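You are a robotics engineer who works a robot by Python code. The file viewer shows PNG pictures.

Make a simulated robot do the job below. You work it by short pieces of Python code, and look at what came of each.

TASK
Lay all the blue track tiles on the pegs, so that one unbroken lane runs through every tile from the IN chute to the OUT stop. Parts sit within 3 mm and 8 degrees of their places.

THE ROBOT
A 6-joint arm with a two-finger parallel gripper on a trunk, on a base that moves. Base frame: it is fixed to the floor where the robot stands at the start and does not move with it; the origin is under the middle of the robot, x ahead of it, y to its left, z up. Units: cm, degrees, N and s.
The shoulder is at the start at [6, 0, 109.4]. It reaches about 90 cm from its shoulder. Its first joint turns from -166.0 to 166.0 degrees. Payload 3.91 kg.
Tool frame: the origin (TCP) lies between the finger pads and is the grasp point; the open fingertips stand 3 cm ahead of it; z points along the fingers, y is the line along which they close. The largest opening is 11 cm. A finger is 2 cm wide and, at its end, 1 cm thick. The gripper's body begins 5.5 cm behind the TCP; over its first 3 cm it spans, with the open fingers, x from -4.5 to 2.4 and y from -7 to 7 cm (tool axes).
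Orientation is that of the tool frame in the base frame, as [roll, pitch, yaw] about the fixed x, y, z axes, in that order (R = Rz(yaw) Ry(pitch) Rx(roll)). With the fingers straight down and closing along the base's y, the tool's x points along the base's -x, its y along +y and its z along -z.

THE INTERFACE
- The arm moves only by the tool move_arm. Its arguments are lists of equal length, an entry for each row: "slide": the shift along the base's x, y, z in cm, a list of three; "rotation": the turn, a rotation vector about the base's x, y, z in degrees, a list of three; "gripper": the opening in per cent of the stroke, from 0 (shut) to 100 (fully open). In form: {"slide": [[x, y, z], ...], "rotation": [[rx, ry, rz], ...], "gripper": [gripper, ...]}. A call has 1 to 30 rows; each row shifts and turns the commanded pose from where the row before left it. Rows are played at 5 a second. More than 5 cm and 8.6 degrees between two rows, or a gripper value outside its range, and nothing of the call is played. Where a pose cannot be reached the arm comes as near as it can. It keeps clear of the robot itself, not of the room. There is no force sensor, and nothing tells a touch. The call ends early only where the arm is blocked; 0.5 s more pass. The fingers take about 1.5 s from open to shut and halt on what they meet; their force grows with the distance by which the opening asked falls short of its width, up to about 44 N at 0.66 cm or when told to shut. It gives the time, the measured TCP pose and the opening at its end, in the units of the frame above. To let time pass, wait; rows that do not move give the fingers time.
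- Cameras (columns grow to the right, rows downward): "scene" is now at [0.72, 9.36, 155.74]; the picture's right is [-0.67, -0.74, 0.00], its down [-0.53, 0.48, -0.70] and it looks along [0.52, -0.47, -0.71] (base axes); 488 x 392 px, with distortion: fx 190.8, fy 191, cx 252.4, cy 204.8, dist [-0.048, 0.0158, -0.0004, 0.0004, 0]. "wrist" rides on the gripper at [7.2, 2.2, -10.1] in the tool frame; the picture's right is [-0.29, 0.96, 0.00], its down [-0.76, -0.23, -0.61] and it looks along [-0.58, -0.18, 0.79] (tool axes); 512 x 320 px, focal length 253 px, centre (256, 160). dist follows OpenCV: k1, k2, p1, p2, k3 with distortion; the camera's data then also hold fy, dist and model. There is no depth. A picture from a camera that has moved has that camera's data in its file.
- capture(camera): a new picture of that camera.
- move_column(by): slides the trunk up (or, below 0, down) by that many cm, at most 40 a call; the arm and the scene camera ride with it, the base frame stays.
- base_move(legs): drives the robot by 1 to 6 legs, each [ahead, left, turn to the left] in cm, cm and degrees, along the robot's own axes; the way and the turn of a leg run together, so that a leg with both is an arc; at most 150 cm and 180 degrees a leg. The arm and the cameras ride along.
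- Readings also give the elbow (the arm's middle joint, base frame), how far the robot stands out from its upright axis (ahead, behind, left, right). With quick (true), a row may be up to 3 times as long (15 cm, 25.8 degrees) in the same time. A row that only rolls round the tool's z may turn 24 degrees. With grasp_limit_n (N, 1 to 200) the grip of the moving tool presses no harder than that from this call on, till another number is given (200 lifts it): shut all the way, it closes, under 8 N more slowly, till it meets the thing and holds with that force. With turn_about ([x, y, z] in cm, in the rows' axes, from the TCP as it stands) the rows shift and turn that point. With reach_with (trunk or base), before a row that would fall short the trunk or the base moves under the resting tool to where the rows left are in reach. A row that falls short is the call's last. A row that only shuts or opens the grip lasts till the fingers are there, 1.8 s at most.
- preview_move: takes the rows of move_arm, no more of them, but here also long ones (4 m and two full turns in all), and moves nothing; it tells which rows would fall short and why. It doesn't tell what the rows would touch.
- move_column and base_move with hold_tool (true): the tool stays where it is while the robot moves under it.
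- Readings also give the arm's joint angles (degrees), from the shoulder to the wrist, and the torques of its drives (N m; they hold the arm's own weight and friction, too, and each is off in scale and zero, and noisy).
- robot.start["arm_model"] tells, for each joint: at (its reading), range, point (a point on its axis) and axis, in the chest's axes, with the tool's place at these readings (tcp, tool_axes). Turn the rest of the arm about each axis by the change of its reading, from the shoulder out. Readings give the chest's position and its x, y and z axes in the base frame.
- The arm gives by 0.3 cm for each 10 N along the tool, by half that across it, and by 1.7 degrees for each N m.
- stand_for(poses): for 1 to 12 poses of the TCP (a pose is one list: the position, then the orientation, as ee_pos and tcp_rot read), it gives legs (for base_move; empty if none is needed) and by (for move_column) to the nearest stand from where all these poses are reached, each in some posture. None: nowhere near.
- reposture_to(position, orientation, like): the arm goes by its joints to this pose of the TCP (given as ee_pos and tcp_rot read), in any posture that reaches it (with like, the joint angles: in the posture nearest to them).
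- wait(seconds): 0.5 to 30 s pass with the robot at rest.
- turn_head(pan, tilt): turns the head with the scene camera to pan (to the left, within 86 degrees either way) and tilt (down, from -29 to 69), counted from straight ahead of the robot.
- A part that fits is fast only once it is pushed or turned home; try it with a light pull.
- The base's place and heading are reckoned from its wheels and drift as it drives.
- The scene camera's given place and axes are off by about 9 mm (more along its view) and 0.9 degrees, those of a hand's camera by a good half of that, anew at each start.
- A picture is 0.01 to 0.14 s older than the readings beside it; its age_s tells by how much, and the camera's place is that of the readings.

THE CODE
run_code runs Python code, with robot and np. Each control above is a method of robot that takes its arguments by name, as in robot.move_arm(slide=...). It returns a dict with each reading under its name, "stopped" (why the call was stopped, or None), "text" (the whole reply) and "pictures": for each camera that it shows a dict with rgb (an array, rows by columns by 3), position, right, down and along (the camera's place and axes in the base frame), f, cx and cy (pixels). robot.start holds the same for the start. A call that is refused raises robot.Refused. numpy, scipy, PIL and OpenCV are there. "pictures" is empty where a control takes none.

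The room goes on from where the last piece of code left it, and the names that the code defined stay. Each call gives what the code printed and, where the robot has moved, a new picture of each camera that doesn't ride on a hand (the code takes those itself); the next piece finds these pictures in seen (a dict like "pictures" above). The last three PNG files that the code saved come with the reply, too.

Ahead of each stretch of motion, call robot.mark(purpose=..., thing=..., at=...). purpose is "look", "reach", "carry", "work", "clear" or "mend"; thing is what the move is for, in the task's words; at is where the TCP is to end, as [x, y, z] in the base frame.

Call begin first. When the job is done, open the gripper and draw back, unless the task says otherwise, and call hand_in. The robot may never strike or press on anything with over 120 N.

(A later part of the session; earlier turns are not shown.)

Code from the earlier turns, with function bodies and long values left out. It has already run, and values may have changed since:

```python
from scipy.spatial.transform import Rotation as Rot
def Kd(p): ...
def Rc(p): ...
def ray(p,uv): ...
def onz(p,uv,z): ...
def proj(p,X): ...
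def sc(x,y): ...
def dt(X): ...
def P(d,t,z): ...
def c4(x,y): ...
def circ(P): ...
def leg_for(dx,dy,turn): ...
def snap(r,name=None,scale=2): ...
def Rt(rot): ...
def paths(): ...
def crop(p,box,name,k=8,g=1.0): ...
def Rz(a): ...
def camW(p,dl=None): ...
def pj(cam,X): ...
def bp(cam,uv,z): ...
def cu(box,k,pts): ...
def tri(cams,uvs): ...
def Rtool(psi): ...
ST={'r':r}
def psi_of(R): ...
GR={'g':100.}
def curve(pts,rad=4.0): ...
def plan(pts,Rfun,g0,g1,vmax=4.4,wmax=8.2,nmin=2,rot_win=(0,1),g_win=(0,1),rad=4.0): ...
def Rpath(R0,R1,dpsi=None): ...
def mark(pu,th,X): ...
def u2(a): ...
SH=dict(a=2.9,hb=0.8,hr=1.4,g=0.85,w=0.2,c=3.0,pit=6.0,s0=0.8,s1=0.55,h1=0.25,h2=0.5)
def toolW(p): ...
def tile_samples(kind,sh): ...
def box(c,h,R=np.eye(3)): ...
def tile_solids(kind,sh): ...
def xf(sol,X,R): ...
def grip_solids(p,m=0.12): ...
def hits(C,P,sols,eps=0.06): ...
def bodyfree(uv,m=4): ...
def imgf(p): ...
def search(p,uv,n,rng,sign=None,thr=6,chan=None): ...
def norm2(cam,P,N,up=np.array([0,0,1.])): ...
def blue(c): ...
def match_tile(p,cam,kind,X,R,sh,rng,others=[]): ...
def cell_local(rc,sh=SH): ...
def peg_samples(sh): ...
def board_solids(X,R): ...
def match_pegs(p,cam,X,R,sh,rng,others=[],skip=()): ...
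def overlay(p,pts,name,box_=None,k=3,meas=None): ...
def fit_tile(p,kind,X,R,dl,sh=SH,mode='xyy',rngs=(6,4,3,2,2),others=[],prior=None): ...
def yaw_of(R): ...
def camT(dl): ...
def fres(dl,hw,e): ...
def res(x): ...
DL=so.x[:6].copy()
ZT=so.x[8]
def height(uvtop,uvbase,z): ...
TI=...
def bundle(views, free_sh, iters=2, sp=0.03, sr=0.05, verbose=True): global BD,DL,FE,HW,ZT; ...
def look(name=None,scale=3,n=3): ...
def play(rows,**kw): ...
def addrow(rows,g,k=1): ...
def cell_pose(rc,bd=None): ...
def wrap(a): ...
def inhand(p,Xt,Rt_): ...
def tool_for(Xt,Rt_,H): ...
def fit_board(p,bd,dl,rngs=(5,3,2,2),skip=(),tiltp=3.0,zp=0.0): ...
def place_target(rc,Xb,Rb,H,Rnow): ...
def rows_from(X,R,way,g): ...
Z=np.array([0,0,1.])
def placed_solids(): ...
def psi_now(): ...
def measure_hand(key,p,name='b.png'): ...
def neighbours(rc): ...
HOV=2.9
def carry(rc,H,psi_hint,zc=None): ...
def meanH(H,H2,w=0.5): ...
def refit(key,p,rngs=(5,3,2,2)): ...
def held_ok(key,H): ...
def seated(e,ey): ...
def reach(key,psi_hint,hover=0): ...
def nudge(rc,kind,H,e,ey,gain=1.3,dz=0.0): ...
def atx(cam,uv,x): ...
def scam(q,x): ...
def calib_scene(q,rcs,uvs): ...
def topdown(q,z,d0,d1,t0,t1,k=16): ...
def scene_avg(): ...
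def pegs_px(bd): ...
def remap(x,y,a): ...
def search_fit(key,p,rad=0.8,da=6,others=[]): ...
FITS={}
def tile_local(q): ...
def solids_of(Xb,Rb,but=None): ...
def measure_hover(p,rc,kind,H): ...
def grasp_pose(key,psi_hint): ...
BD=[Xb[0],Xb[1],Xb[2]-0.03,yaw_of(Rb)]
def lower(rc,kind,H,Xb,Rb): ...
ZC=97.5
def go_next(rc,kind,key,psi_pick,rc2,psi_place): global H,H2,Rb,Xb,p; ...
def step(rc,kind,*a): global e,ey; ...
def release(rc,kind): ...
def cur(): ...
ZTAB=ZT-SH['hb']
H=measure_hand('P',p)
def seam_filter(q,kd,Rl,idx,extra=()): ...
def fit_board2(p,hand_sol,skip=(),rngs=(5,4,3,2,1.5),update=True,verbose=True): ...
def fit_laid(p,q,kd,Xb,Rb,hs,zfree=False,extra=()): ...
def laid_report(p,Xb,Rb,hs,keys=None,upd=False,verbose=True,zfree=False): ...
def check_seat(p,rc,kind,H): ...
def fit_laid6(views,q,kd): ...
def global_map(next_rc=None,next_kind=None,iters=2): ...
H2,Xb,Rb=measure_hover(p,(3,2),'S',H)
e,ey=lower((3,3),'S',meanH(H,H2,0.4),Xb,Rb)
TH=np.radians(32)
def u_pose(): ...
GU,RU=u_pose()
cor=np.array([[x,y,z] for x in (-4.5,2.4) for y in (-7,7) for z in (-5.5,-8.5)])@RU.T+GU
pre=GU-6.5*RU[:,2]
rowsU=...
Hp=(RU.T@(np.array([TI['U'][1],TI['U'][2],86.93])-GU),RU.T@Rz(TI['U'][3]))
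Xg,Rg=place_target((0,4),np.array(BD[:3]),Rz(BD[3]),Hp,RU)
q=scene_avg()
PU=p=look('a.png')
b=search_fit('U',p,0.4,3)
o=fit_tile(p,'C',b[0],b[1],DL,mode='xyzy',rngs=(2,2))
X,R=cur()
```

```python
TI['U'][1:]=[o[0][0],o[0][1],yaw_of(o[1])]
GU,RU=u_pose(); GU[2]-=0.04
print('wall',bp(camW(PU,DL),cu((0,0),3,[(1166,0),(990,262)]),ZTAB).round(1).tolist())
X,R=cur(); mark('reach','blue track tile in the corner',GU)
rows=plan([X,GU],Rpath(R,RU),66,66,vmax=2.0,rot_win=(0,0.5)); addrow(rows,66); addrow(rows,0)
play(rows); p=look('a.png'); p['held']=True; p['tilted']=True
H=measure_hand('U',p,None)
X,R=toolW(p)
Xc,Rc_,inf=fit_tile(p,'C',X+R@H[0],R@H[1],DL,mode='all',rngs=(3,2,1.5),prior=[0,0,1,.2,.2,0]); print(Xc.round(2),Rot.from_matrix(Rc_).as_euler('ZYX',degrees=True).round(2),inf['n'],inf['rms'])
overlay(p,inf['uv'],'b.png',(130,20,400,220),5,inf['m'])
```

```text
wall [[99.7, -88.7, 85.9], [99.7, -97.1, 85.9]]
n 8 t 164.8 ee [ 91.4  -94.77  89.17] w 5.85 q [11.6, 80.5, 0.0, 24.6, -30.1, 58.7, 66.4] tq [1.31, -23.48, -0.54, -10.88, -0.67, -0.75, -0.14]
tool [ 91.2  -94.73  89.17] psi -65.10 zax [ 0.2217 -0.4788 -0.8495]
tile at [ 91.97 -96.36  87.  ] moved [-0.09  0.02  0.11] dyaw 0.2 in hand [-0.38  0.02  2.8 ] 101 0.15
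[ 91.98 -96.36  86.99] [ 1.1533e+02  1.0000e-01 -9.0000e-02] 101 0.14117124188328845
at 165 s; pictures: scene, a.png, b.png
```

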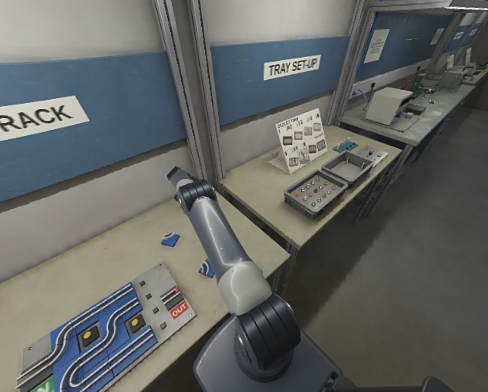

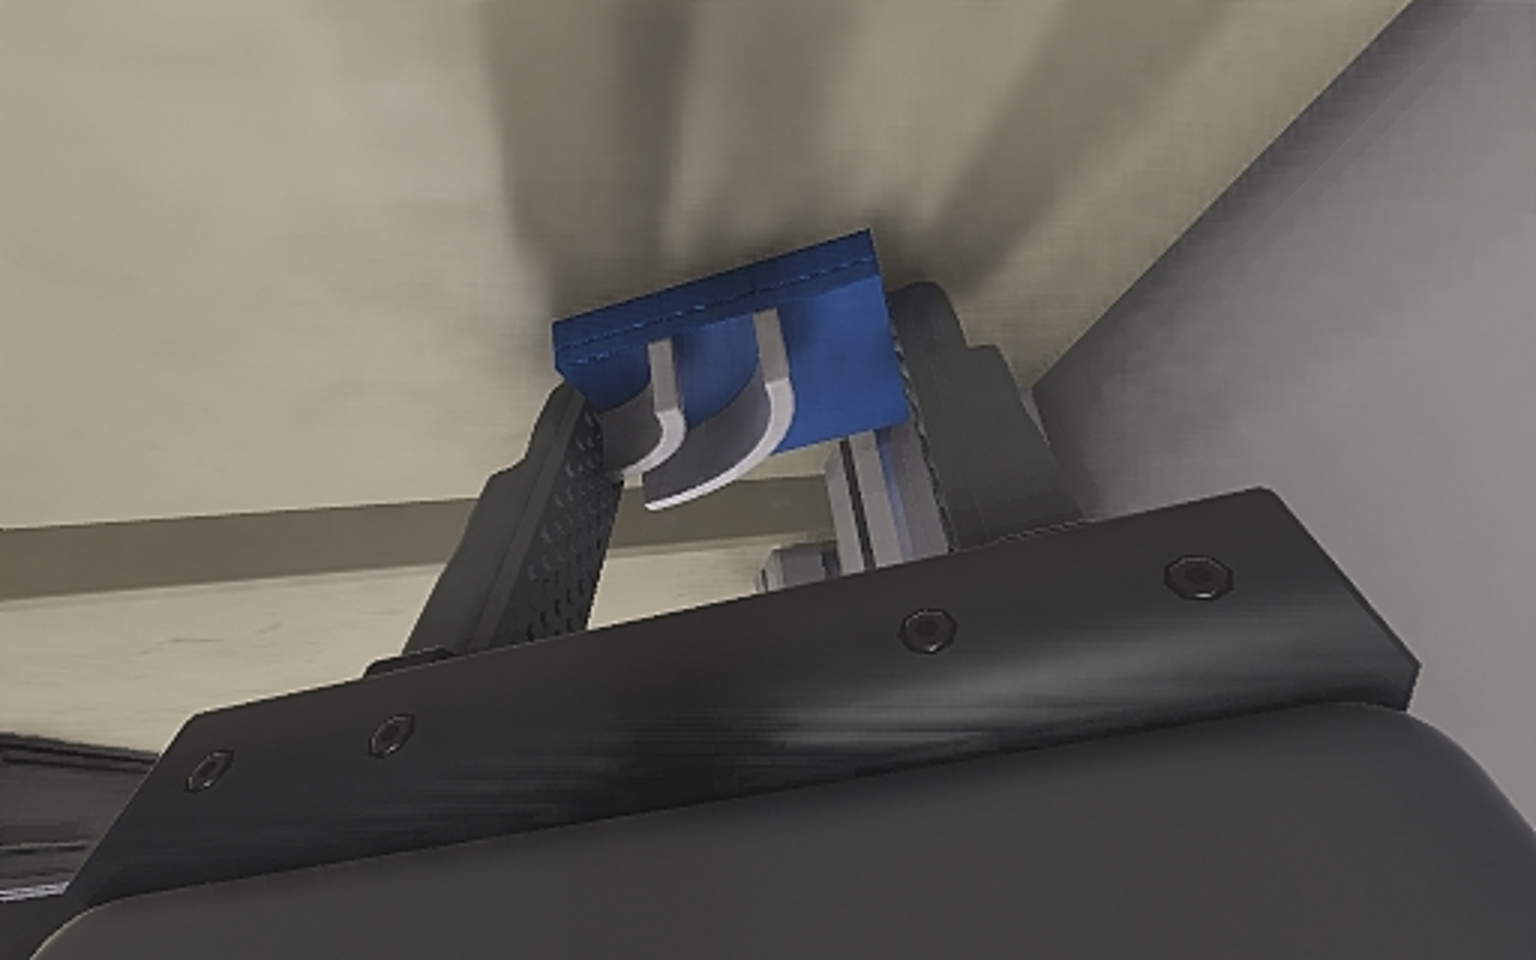

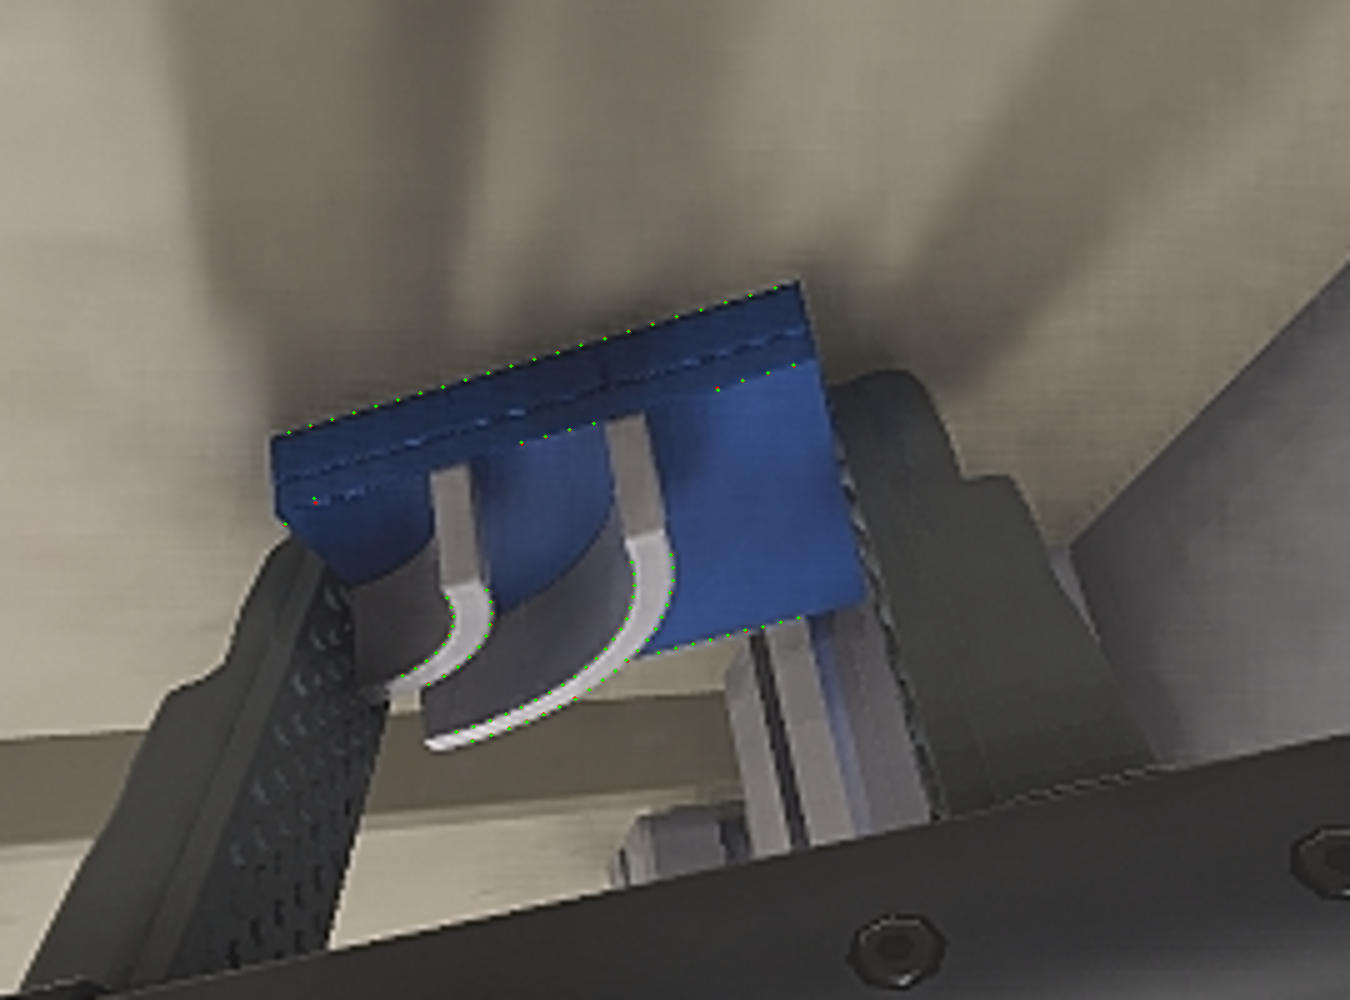

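```python
X,R=cur(); Xb,Rb=np.array(BD[:3]),Rz(BD[3])
Xg,Rg=place_target((0,4),Xb,Rb,H,R); mark('carry','blue track tile',Xg)
Xh=Xg+Z*HOV+Rb@neighbours((0,4))*0.12
rows=plan([X,X-R[:,2]*8,[Xh[0],Xh[1],96.5],Xh],Rpath(R,Rg,wrap(psi_of(Rg)-psi_of(R))),0,0,rot_win=(0.15,0.9),rad=3,vmax=4.0)
t=robot.preview_move(**rows)['text']; print(t)
if 'every row' in t:
    play(rows); p=look(); p['held']=True; p['tilted']=True
    H2,Xb,Rb=measure_hover(p,(0,4),'C',H)
```

```text
every row is in reach
n 17 t 169.2 ee [ 63.68 -51.48  93.15] w 5.86 q [-35.6, 54.7, 0.0, 71.3, -25.7, 76.3, 138.3] tq [0.66, -17.81, -0.41, -7.74, -0.55, 0.81, -0.15]
tool [ 63.52 -51.32  93.16] psi -90.82 zax [-0.012 -0.533 -0.846]
in hand now [-0.4   0.01  2.84] change [-0.02 -0.01  0.04] [ 0.14 -0.04  0.16] 119 0.23
board [-0.13  0.03 -0.03 -0.05  0.05 -0.06] sd [0.01 0.02 0.02 0.1  0.06 0.06] pegs 41 all 217 rms 0.17
  laid: (0, 3) [0.   0.02] 0.1 n74 | (1, 3) [-0.03  0.01] -0.0 n102
corr [-0.04  0.15 -2.87] [ 0.36 -0.17  0.14]
at 169 s; pictures: scene, a.png
```

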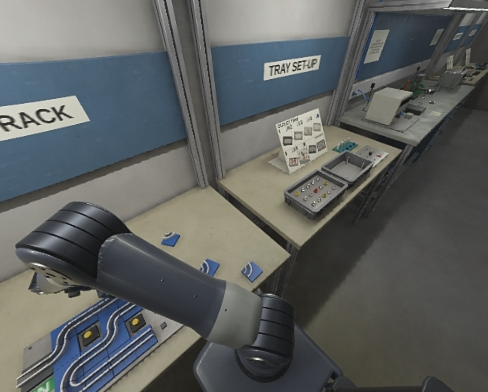

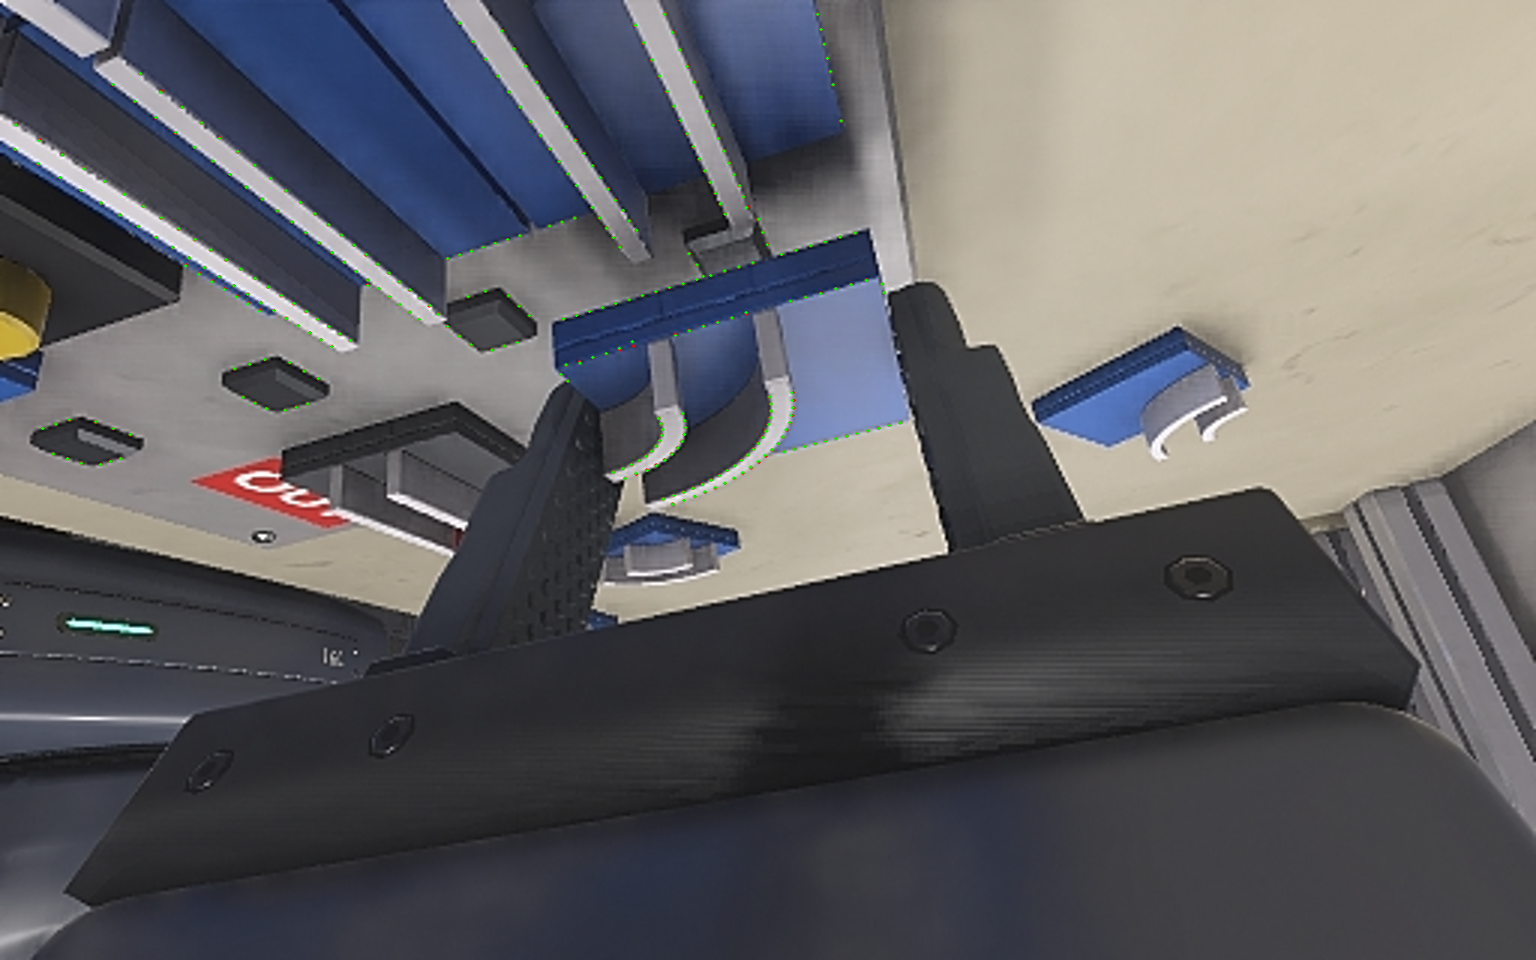

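```python
for k in 'MG':
    v=TI[k]; X,R=toolW(p); oo=fit_tile(p,'C',[v[1],v[2],ZT],Rz(v[3]),DL,rngs=(5,3,2,2),others=xf(tile_solids('C',SH),X+R@H2[0],R@H2[1])); print(k,oo[0].round(2),round(yaw_of(oo[1]),1),np.round(v[1:],2),oo[2]['n'],round(oo[2]['rms'],2)); FITS[k]=oo
Hm=meanH(H,H2,0.4)
e,ey=lower((0,4),'C',Hm,Xb,Rb); ST['p']['held']=True; ST['p']['tilted']=True
```

```text
M [ 75.21 -69.53  86.88] -55.0 [ 75.1 -69.5 -55. ] 135 0.21
G [ 52.52 -74.76  86.88] 25.0 [ 52.36 -74.58  24.  ] 101 0.39
n 6 t 170.7 ee [ 63.59 -51.23  90.42] w 5.86 q [-35.8, 57.6, 0.0, 71.5, -26.0, 73.2, 140.0] tq [0.88, -18.29, -0.55, -7.11, -0.36, 0.99, -0.17]
tool [ 63.65 -51.15  90.17] psi -90.86 zax [-0.0075 -0.527  -0.8498]
board [ 0.08  0.06 -0.14 -0.01  0.08  0.06] sd [0.01 0.02 0.01 0.08 0.04 0.09] pegs 21 all 213 rms 0.23
shift in grip [-0.01 -0.02 -0.01 -0.01] 76 rms 0.17 | seat err [-0.05 -0.01  0.  ] yaw -0.05
at 171 s; pictures: scene, a.png
```

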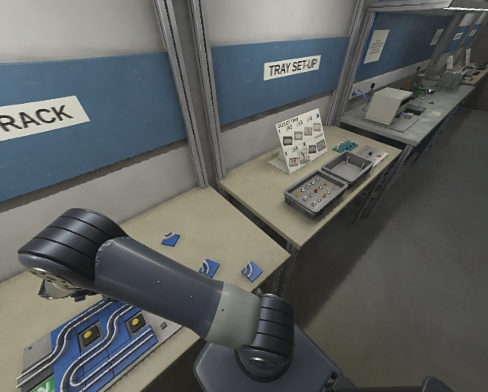

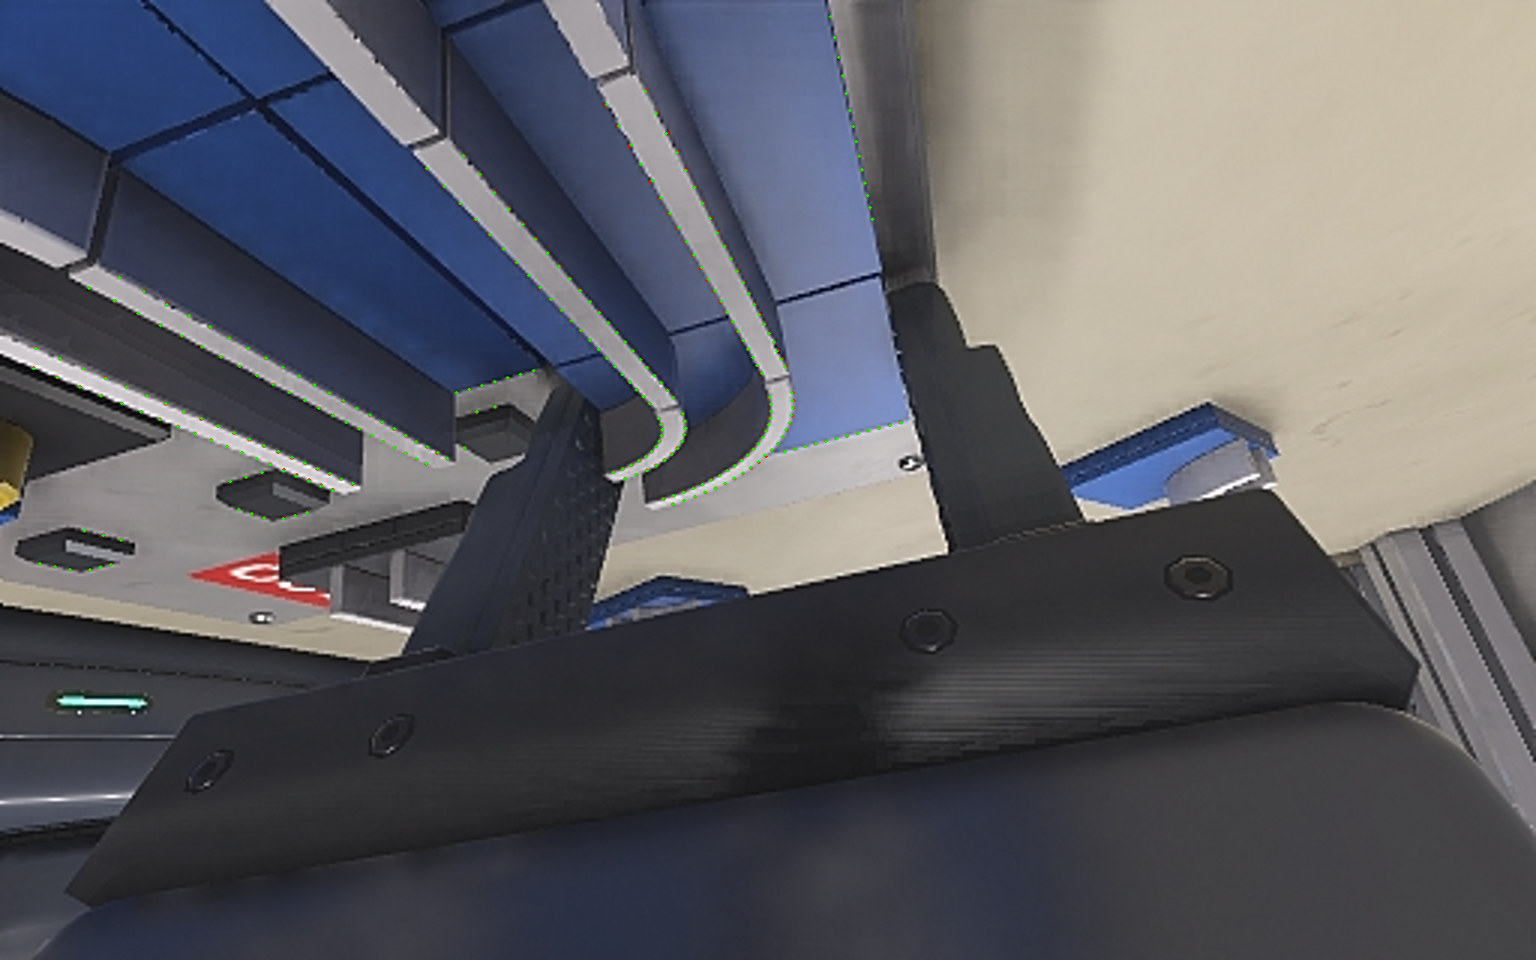

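```python
TI['M'][1:]=[75.18,-69.52,-55.0]; TI['G'][1:]=[52.42,-74.65,24.4]
release((0,4),'C'); ST['p']['tilted']=True
X,R=cur(); G,ps=grasp_pose('M',-100); mark('reach','blue track tile',G)
rows=plan([X,[X[0],X[1],ZC],[G[0],G[1],ZC],G],Rpath(R,Rtool(ps),wrap(ps-psi_of(R))),GR['g'],40,rot_win=(0.12,0.8),g_win=(0.2,0.6),rad=3)
t=robot.preview_move(**rows)['text']; print(t)
if 'every row' in t:
    addrow(rows,40); addrow(rows,0); play(rows); p=look(); H=measure_hand('M',p)
    if held_ok('M',H):
        p=carry((1,4),H,-46)
        global_map((1,4),'C',2)
        H2,Xb,Rb=measure_hover(p,(1,4),'C',H)
```

```text
n 1 t 171.3 ee [ 63.51 -51.44  90.32] w 7.14 q [-35.8, 57.6, 0.0, 71.6, -26.0, 73.2, 140.0] tq [0.32, -18.41, -0.47, -7.13, -0.38, 0.81, -0.15]
tool [ 63.54 -51.23  90.25] psi -90.86 zax [-0.0073 -0.5281 -0.8492]
board [ 0.02  0.01 -0.06 -0.02  0.05  0.03] sd [0.01 0.02 0.01 0.08 0.04 0.08] pegs 20 all 305 rms 0.32
every row is in reach
n 13 t 175.5 ee [ 76.65 -69.88  90.34] w 2.56 q [-1.5, 57.5, 0.0, 65.0, 0.3, 57.5, 101.9] tq [1.19, -17.82, -0.35, -7.92, -0.24, -0.21, -0.08]
tool [ 76.56 -69.87  90.35] psi -99.95 zax [-5.0e-04  2.8e-03 -1.0e+00]
tile at [ 75.21 -69.45  87.  ] moved [0.03 0.07 0.12] dyaw -1.7 in hand [ 0.17 -1.4   3.35] 109 0.16
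n 11 t 178.2 ee [ 58.62 -52.26  94.27] w 2.56 q [-27.0, 38.1, 0.0, 94.6, 0.4, 47.2, 71.5] tq [0.14, -13.86, -0.43, -6.46, -0.05, -0.02, -0.05]
tool [ 58.67 -52.19  94.19] psi -44.09 zax [-0.0011  0.0022 -1.    ]
views 39 rms 0.13 {(2, 0): [-0.03, -0.03, 0.07], (1, 0): [-0.05, 0.02, 0.43], (0, 0): [0.03, -0.02, -0.09], (2, 1): [0.03, -0.04, -0.08], (3, 0): [-0.03, 0.04, -0.47], (1, 2): [0.02, 0.04, 0.05], (0, 1): [0.02, 0.0, 0.25], (0, 2): [-0.02, -0.0, -0.0], (0, 3): [0.0, 0.02, 0.12], (2, 2): [0.03, -0.02, 0.09], (1, 3): [-0.03, 0.01, -0.0], (3, 1): [-0.03, 0.04, -0.14], (3, 2): [-0.03, -0.03, 0.07], (3, 3): [-0.03, 0.03, 0.02], (0, 4): [-0.03, 0.0, 0.03]}
mean board offset at this stand [-0.    0.01 -0.01 -0.03 -0.02  0.03] last [ 0.02 -0.01 -0.06  0.01 -0.16  0.03]
in hand now [ 0.16 -1.4   3.37] change [-0.01  0.    0.01] [0.   0.14 0.08] 82 0.14
board [ 0.02 -0.01 -0.06 -0.   -0.19  0.02] sd [0.   0.02 0.01 0.08 0.05 0.06] pegs 19 all 290 rms 0.09
  laid: (0, 2) [-0.02 -0.  ] -0.0 n37 | (0, 3) [0.   0.02] 0.1 n110 | (1, 3) [-0.03  0.  ] 0.0 n75 | (0, 4) [-0.03  0.01] -0.1 n49
corr [ 0.02  0.12 -2.78] [-0.16 -0.2   0.24]
at 178 s; pictures: scene, b.png, a.png
```

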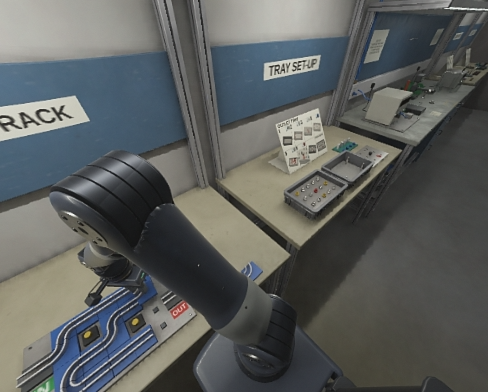

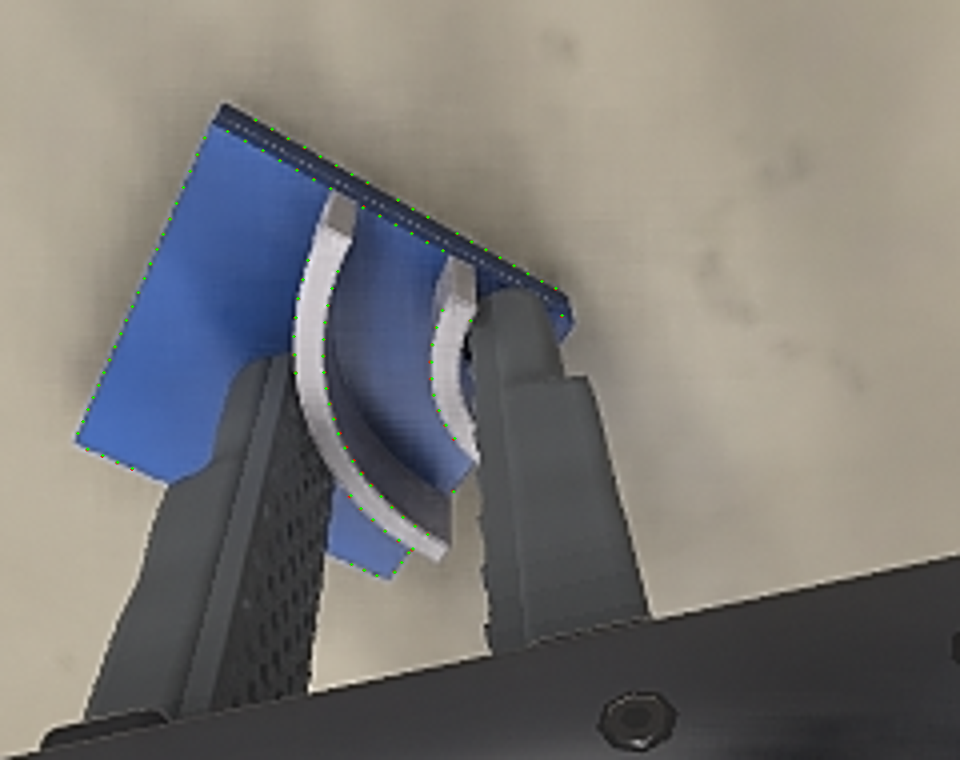

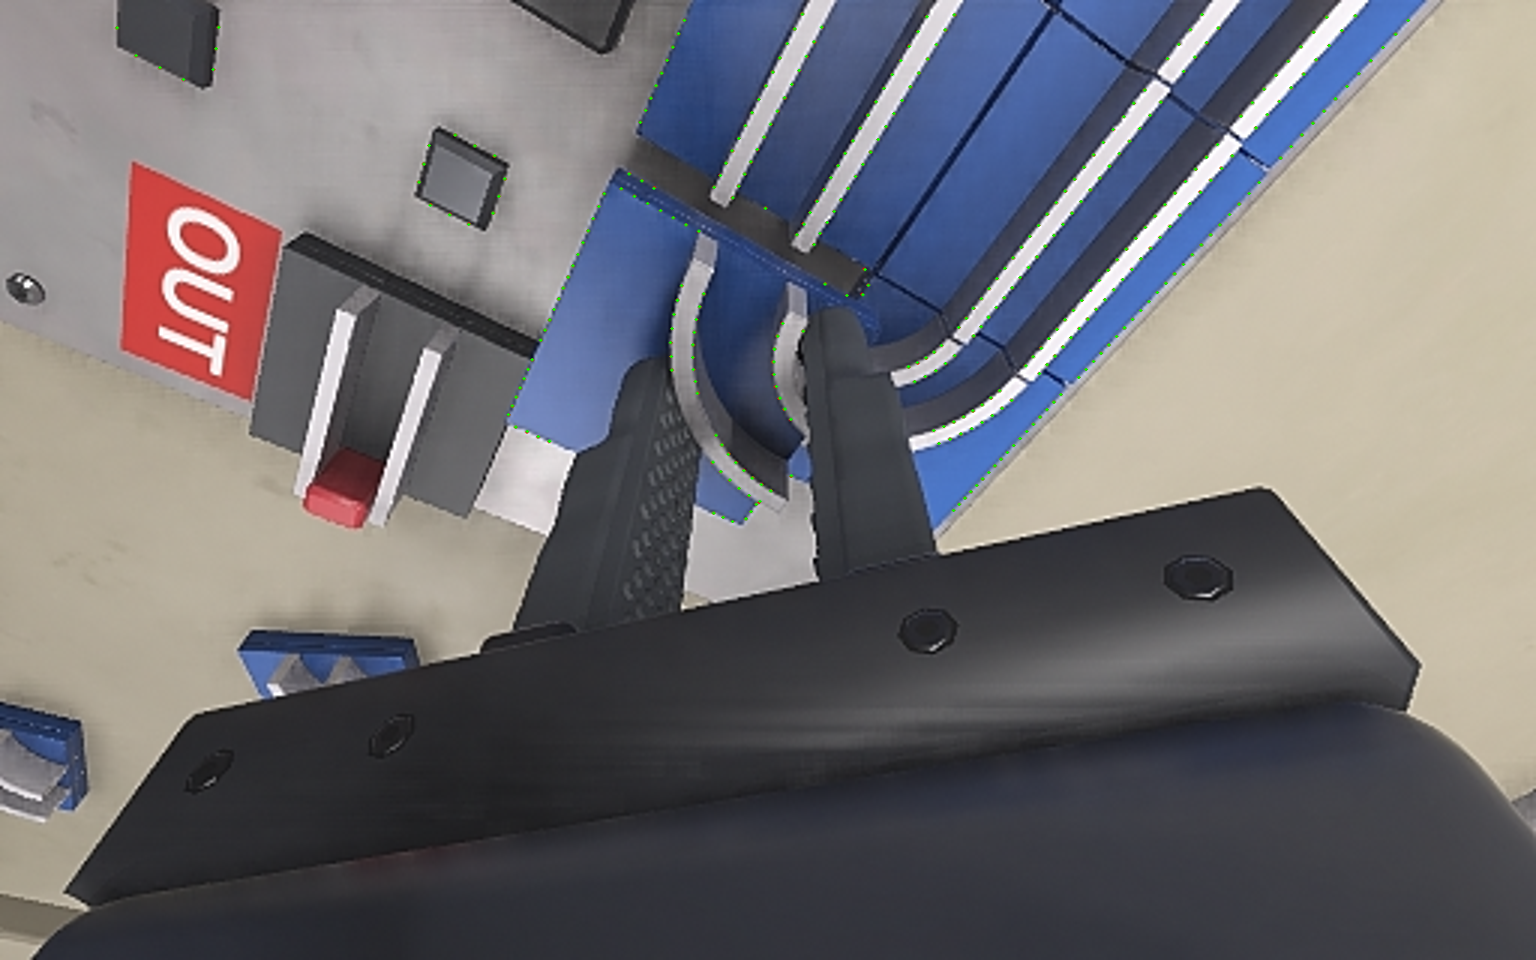

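```python
def lower(rc,kind,H,Xb,Rb):
    X,R=cur(); Xg,Rg=place_target(rc,Xb,Rb,H,R); b=Rb@neighbours(rc)
    mark('carry','blue track tile',Xg)
    h0=(X-Xg)[2]
    rows=rows_from(X,R,[(Xg+Z*h+b*k,Rg) for h,k in ((min(h0-0.15,2.6),.10),(1.6,.08),(0.85,.04),(0.5,.0),(0.2,0),(-0.08,0))],0)
    play(rows); p=look(); return check_seat(p,rc,kind,H)
step((1,4),'C','G',-21,(2,4),134)
```

```text
n 6 t 179.6 ee [ 58.71 -52.    91.55] w 2.56 q [-27.2, 41.6, 0.0, 95.1, 0.3, 43.3, 71.8] tq [0.24, -12.97, -0.42, -5.42, -0.1, -0.19, -0.07]
tool [ 58.59 -52.02  91.51] psi -44.13 zax [-0.0012 -0.0012 -1.    ]
board [-0.07  0.05  0.05 -0.11 -0.15  0.05] sd [0.   0.01 0.01 0.1  0.05 0.06] pegs 19 all 290 rms 0.10
shift in grip [ 0.    0.01  0.01 -0.07] 66 rms 0.12 | seat err [-0.04  0.    0.01] yaw -0.33
n 1 t 180.4 ee [ 58.65 -52.07  91.4 ] w 4.45 q [-27.5, 41.7, 0.0, 95.2, -0.4, 43.0, 72.6] tq [0.56, -14.54, -0.44, -6.05, -0.01, 0.01, -0.13]
tool [ 58.52 -52.04  91.44] psi -44.12 zax [ 0.0032 -0.0042 -1.    ]
board [-0.11  0.02  0.05  0.07 -0.09  0.02] sd [0.   0.01 0.01 0.09 0.05 0.05] pegs 19 all 377 rms 0.23
n 12 t 184.3 ee [ 52.98 -73.36  90.2 ] w 2.55 q [2.8, 33.9, 0.0, 115.6, 0.4, 30.8, 17.6] tq [0.97, -11.32, -0.62, -4.12, 0.05, 0.14, -0.13]
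tool [ 53.02 -73.34  90.23] psi -20.13 zax [-6.6e-03  9.0e-04 -1.0e+00]
tile at [ 52.64 -74.69  86.95] moved [ 0.22 -0.04  0.07] dyaw 2.9 in hand [-0.14 -1.39  3.28] 84 0.16
n 25 t 189.6 ee [ 50.27 -53.7   94.48] w 2.55 q [-31.4, 29.6, 0.0, 109.9, 0.0, 40.6, -99.4] tq [0.35, -10.73, -0.57, -5.65, -0.14, -0.03, -0.05]
tool [ 50.3  -53.6   94.23] psi 131.49 zax [-0.0041 -0.0026 -1.    ]
in hand now [-0.15 -1.39  3.27] change [-0.01  0.01 -0.  ] [-0.   -0.03 -0.08] 69 0.11
board [-0.04  0.03 -0.17 -0.01 -0.01  0.  ] sd [0.01 0.01 0.01 0.04 0.04 0.03] pegs 4 all 734 rms 0.16
  laid: (0, 0) [ 0.02 -0.02] -0.1 n61 | (1, 2) [0.02 0.04] -0.1 n67 | (0, 1) [0.03 0.  ] 0.2 n131 | (0, 2) [-0.03 -0.  ] 0.0 n110 | (0, 3) [0.   0.02] 0.1 n89 | (1, 3) [-0.03  0.01] -0.0 n88 | (0, 4) [-0.03  0.01] -0.0 n64 | (1, 4) [-0.03 -0.  ] -0.3 n103
corr [ 0.3  -0.29 -3.02] [-0.1  -0.57  0.35]
at 190 s; pictures: scene, c.png, b.png, a.png
```

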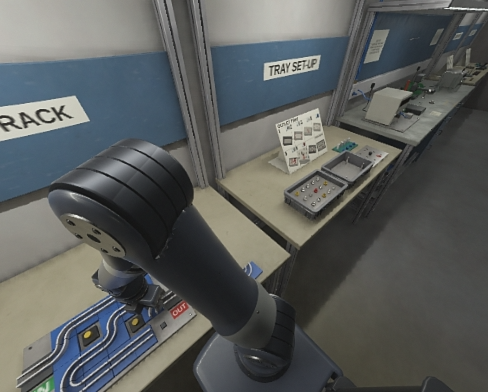

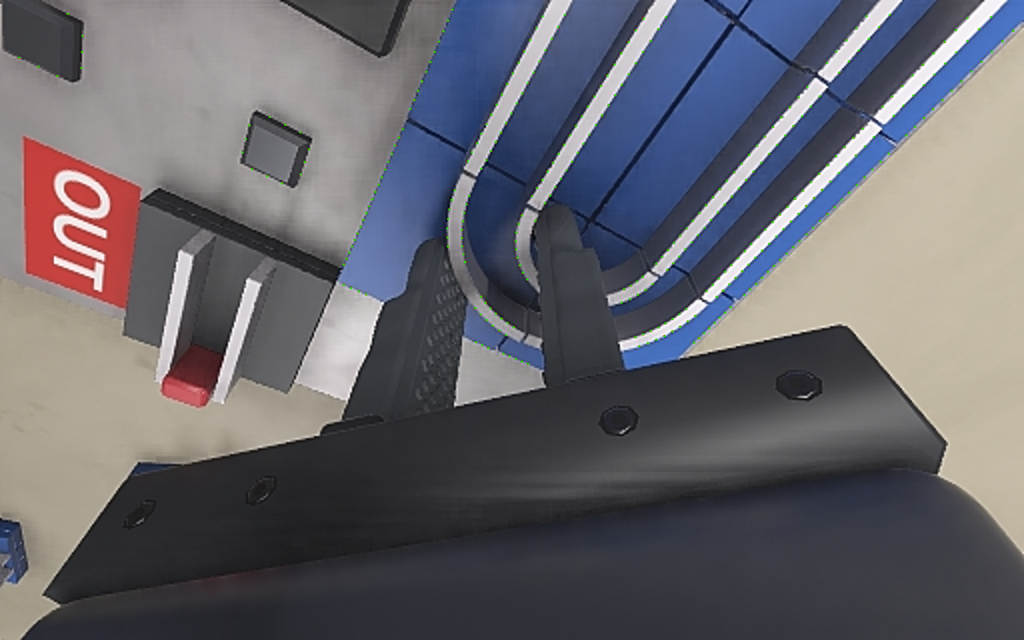

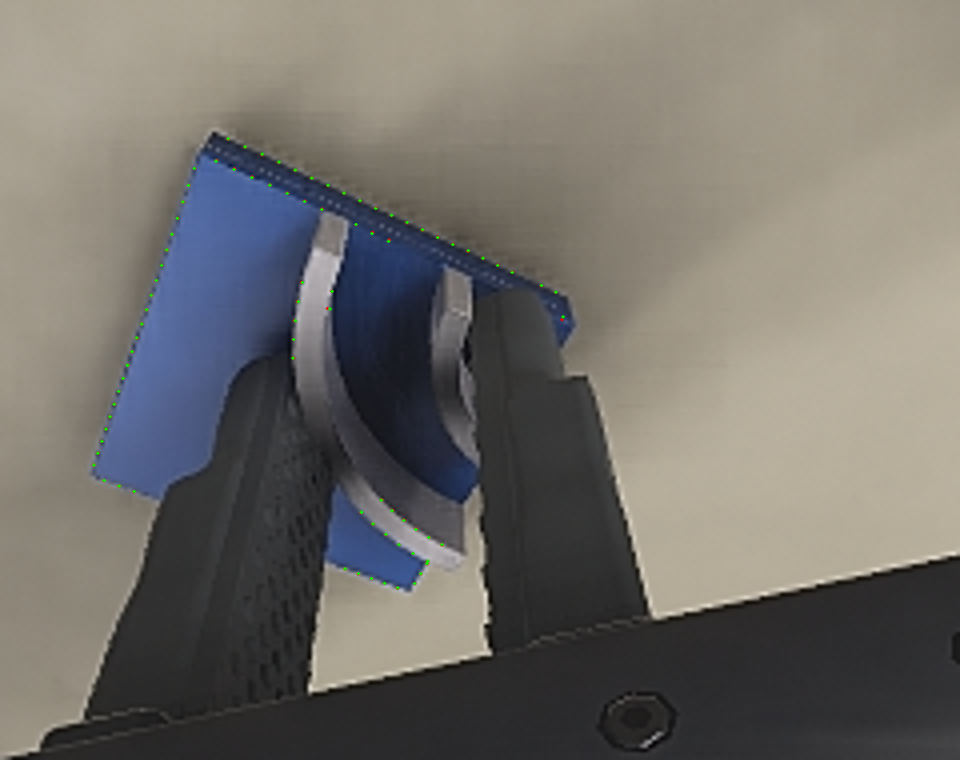

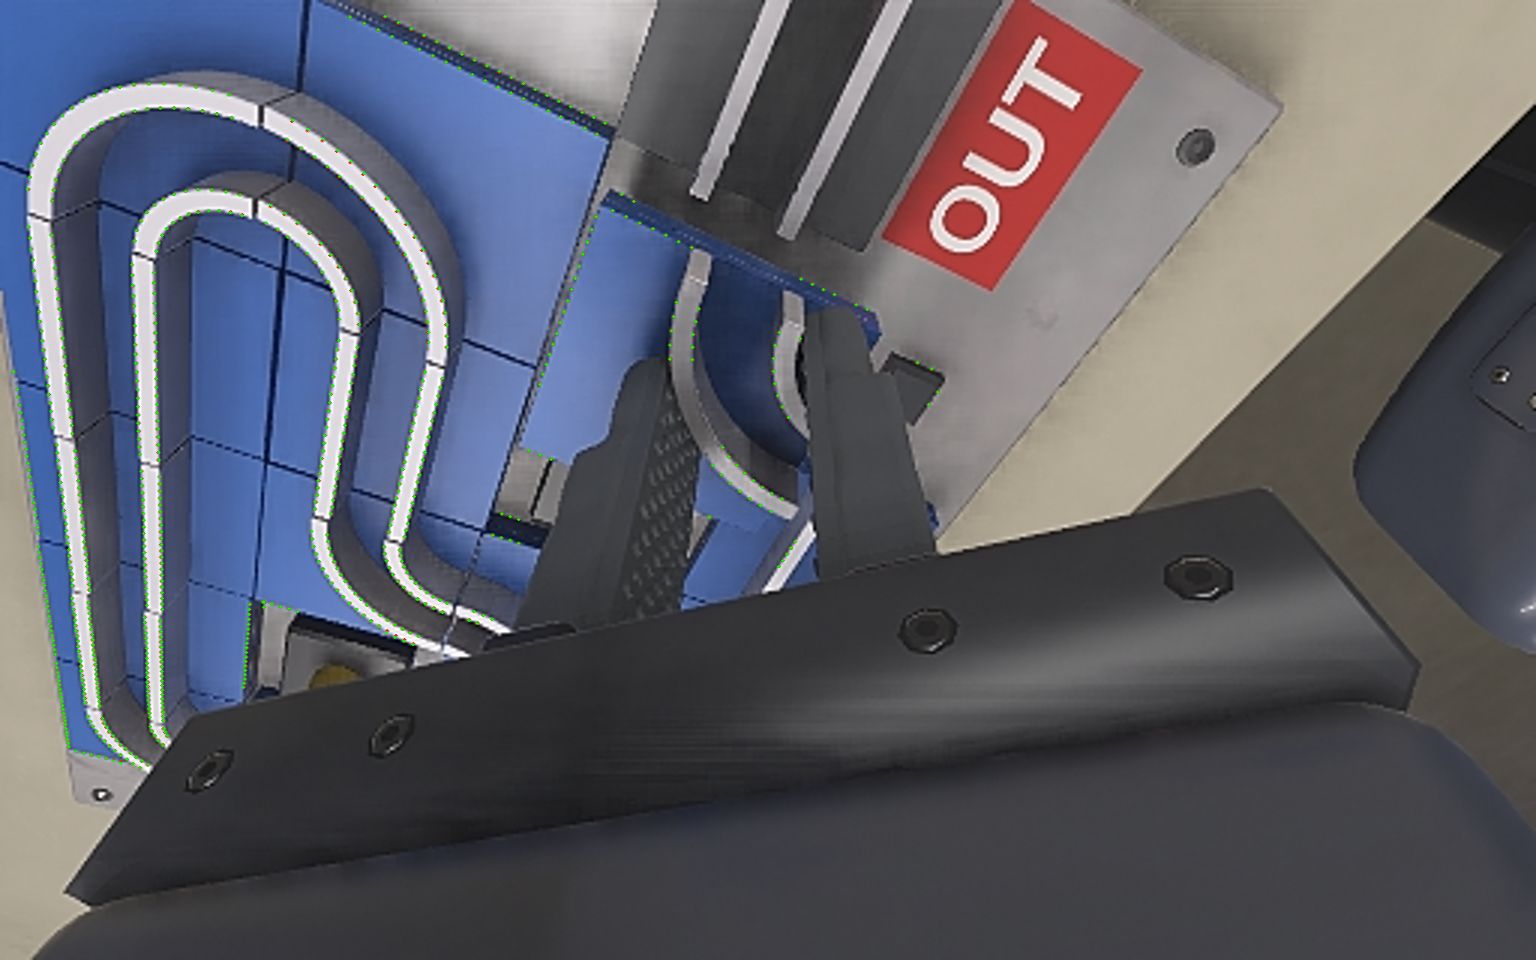

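```python
_gp=grasp_pose
def grasp_pose(key,psi_hint):
    if key!='J': return _gp(key,psi_hint)
    v=TI[key]; ph=v[3]+45; c=np.array([v[1],v[2],ZT+3.38])+u2(ph)*4.243-u2(ph-3)*2.833
    return c,ph-3+90
print(grasp_pose('J',135))
step((2,4),'C','J',135,(3,4),131)
```

```text
(array([ 41.24588765, -84.58007002,  90.26299993]), 135)
n 6 t 190.9 ee [ 50.67 -53.87  91.39] w 2.55 q [-30.8, 34.2, 0.0, 110.6, -0.5, 35.0, -100.0] tq [1.64, -9.19, -0.54, -3.81, -0.38, -0.22, -0.08]
tool [ 50.69 -53.92  91.4 ] psi 132.00 zax [ 0.0063 -0.0033 -1.    ]
board [0.03 0.   0.01 0.02 0.01 0.11] sd [0.01 0.01 0.01 0.04 0.05 0.04] pegs 4 all 503 rms 0.19
shift in grip [-0.   -0.01  0.01 -0.07] 44 rms 0.11 | seat err [ 0.02 -0.01  0.  ] yaw -0.06
n 1 t 191.5 ee [ 50.68 -53.79  91.22] w 4.47 q [-31.2, 34.5, 0.0, 110.5, -1.4, 34.7, -98.8] tq [0.42, -12.07, -0.42, -4.32, -0.14, -0.06, -0.07]
tool [ 50.55 -53.82  91.11] psi 131.81 zax [ 0.0106 -0.0095 -0.9999]
board [-0.15  0.02 -0.1   0.07  0.05 -0.05] sd [0.01 0.01 0.02 0.05 0.07 0.04] pegs 0 all 547 rms 0.21
n 15 t 196.4 ee [ 41.15 -84.68  90.42] w 2.54 q [32.0, 27.4, 0.0, 130.5, 0.4, 22.4, -166.9] tq [0.5, -7.74, -0.42, -2.74, 0.02, -0.03, -0.09]
tool [ 41.26 -84.57  90.18] psi 135.22 zax [-0.0016  0.0053 -1.    ]
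tile at [ 40.52 -85.81  86.84] moved [ 0.11 -0.08 -0.04] dyaw 1.9 in hand [0.37 1.41 3.34] 89 0.35
n 12 t 199.4 ee [ 46.37 -51.91  94.36] w 2.53 q [-37.8, 27.2, 0.0, 114.4, 0.5, 38.1, -91.8] tq [0.52, -10.49, -0.42, -5.72, -0.13, 0.13, -0.07]
tool [ 46.25 -51.82  94.37] psi 129.96 zax [-9.0e-04  4.6e-03 -1.0e+00]
in hand now [0.33 1.4  3.41] change [-0.04 -0.    0.07] [ 0.   -0.11  0.06] 76 0.29
board [ 0.   -0.03  0.03 -0.14 -0.01  0.09] sd [0.01 0.01 0.01 0.04 0.06 0.04] pegs 0 all 603 rms 0.20
  laid: (0, 0) [ 0.03 -0.03] -0.1 n47 | (1, 2) [0.02 0.03] -0.1 n67 | (0, 1) [0.03 0.  ] 0.1 n56 | (2, 2) [ 0.05 -0.03] 0.1 n72 | (1, 3) [-0.04  0.01] -0.2 n111 | (3, 3) [-0.04  0.01] 0.0 n47 | (1, 4) [-0.02 -0.  ] -0.5 n51 | (2, 4) [ 0.04 -0.02] -0.1 n99
corr [ 0.21  0.11 -2.82] [-0.18 -0.07 -0.1 ]
at 199 s; pictures: scene, c.png, b.png, a.png
```

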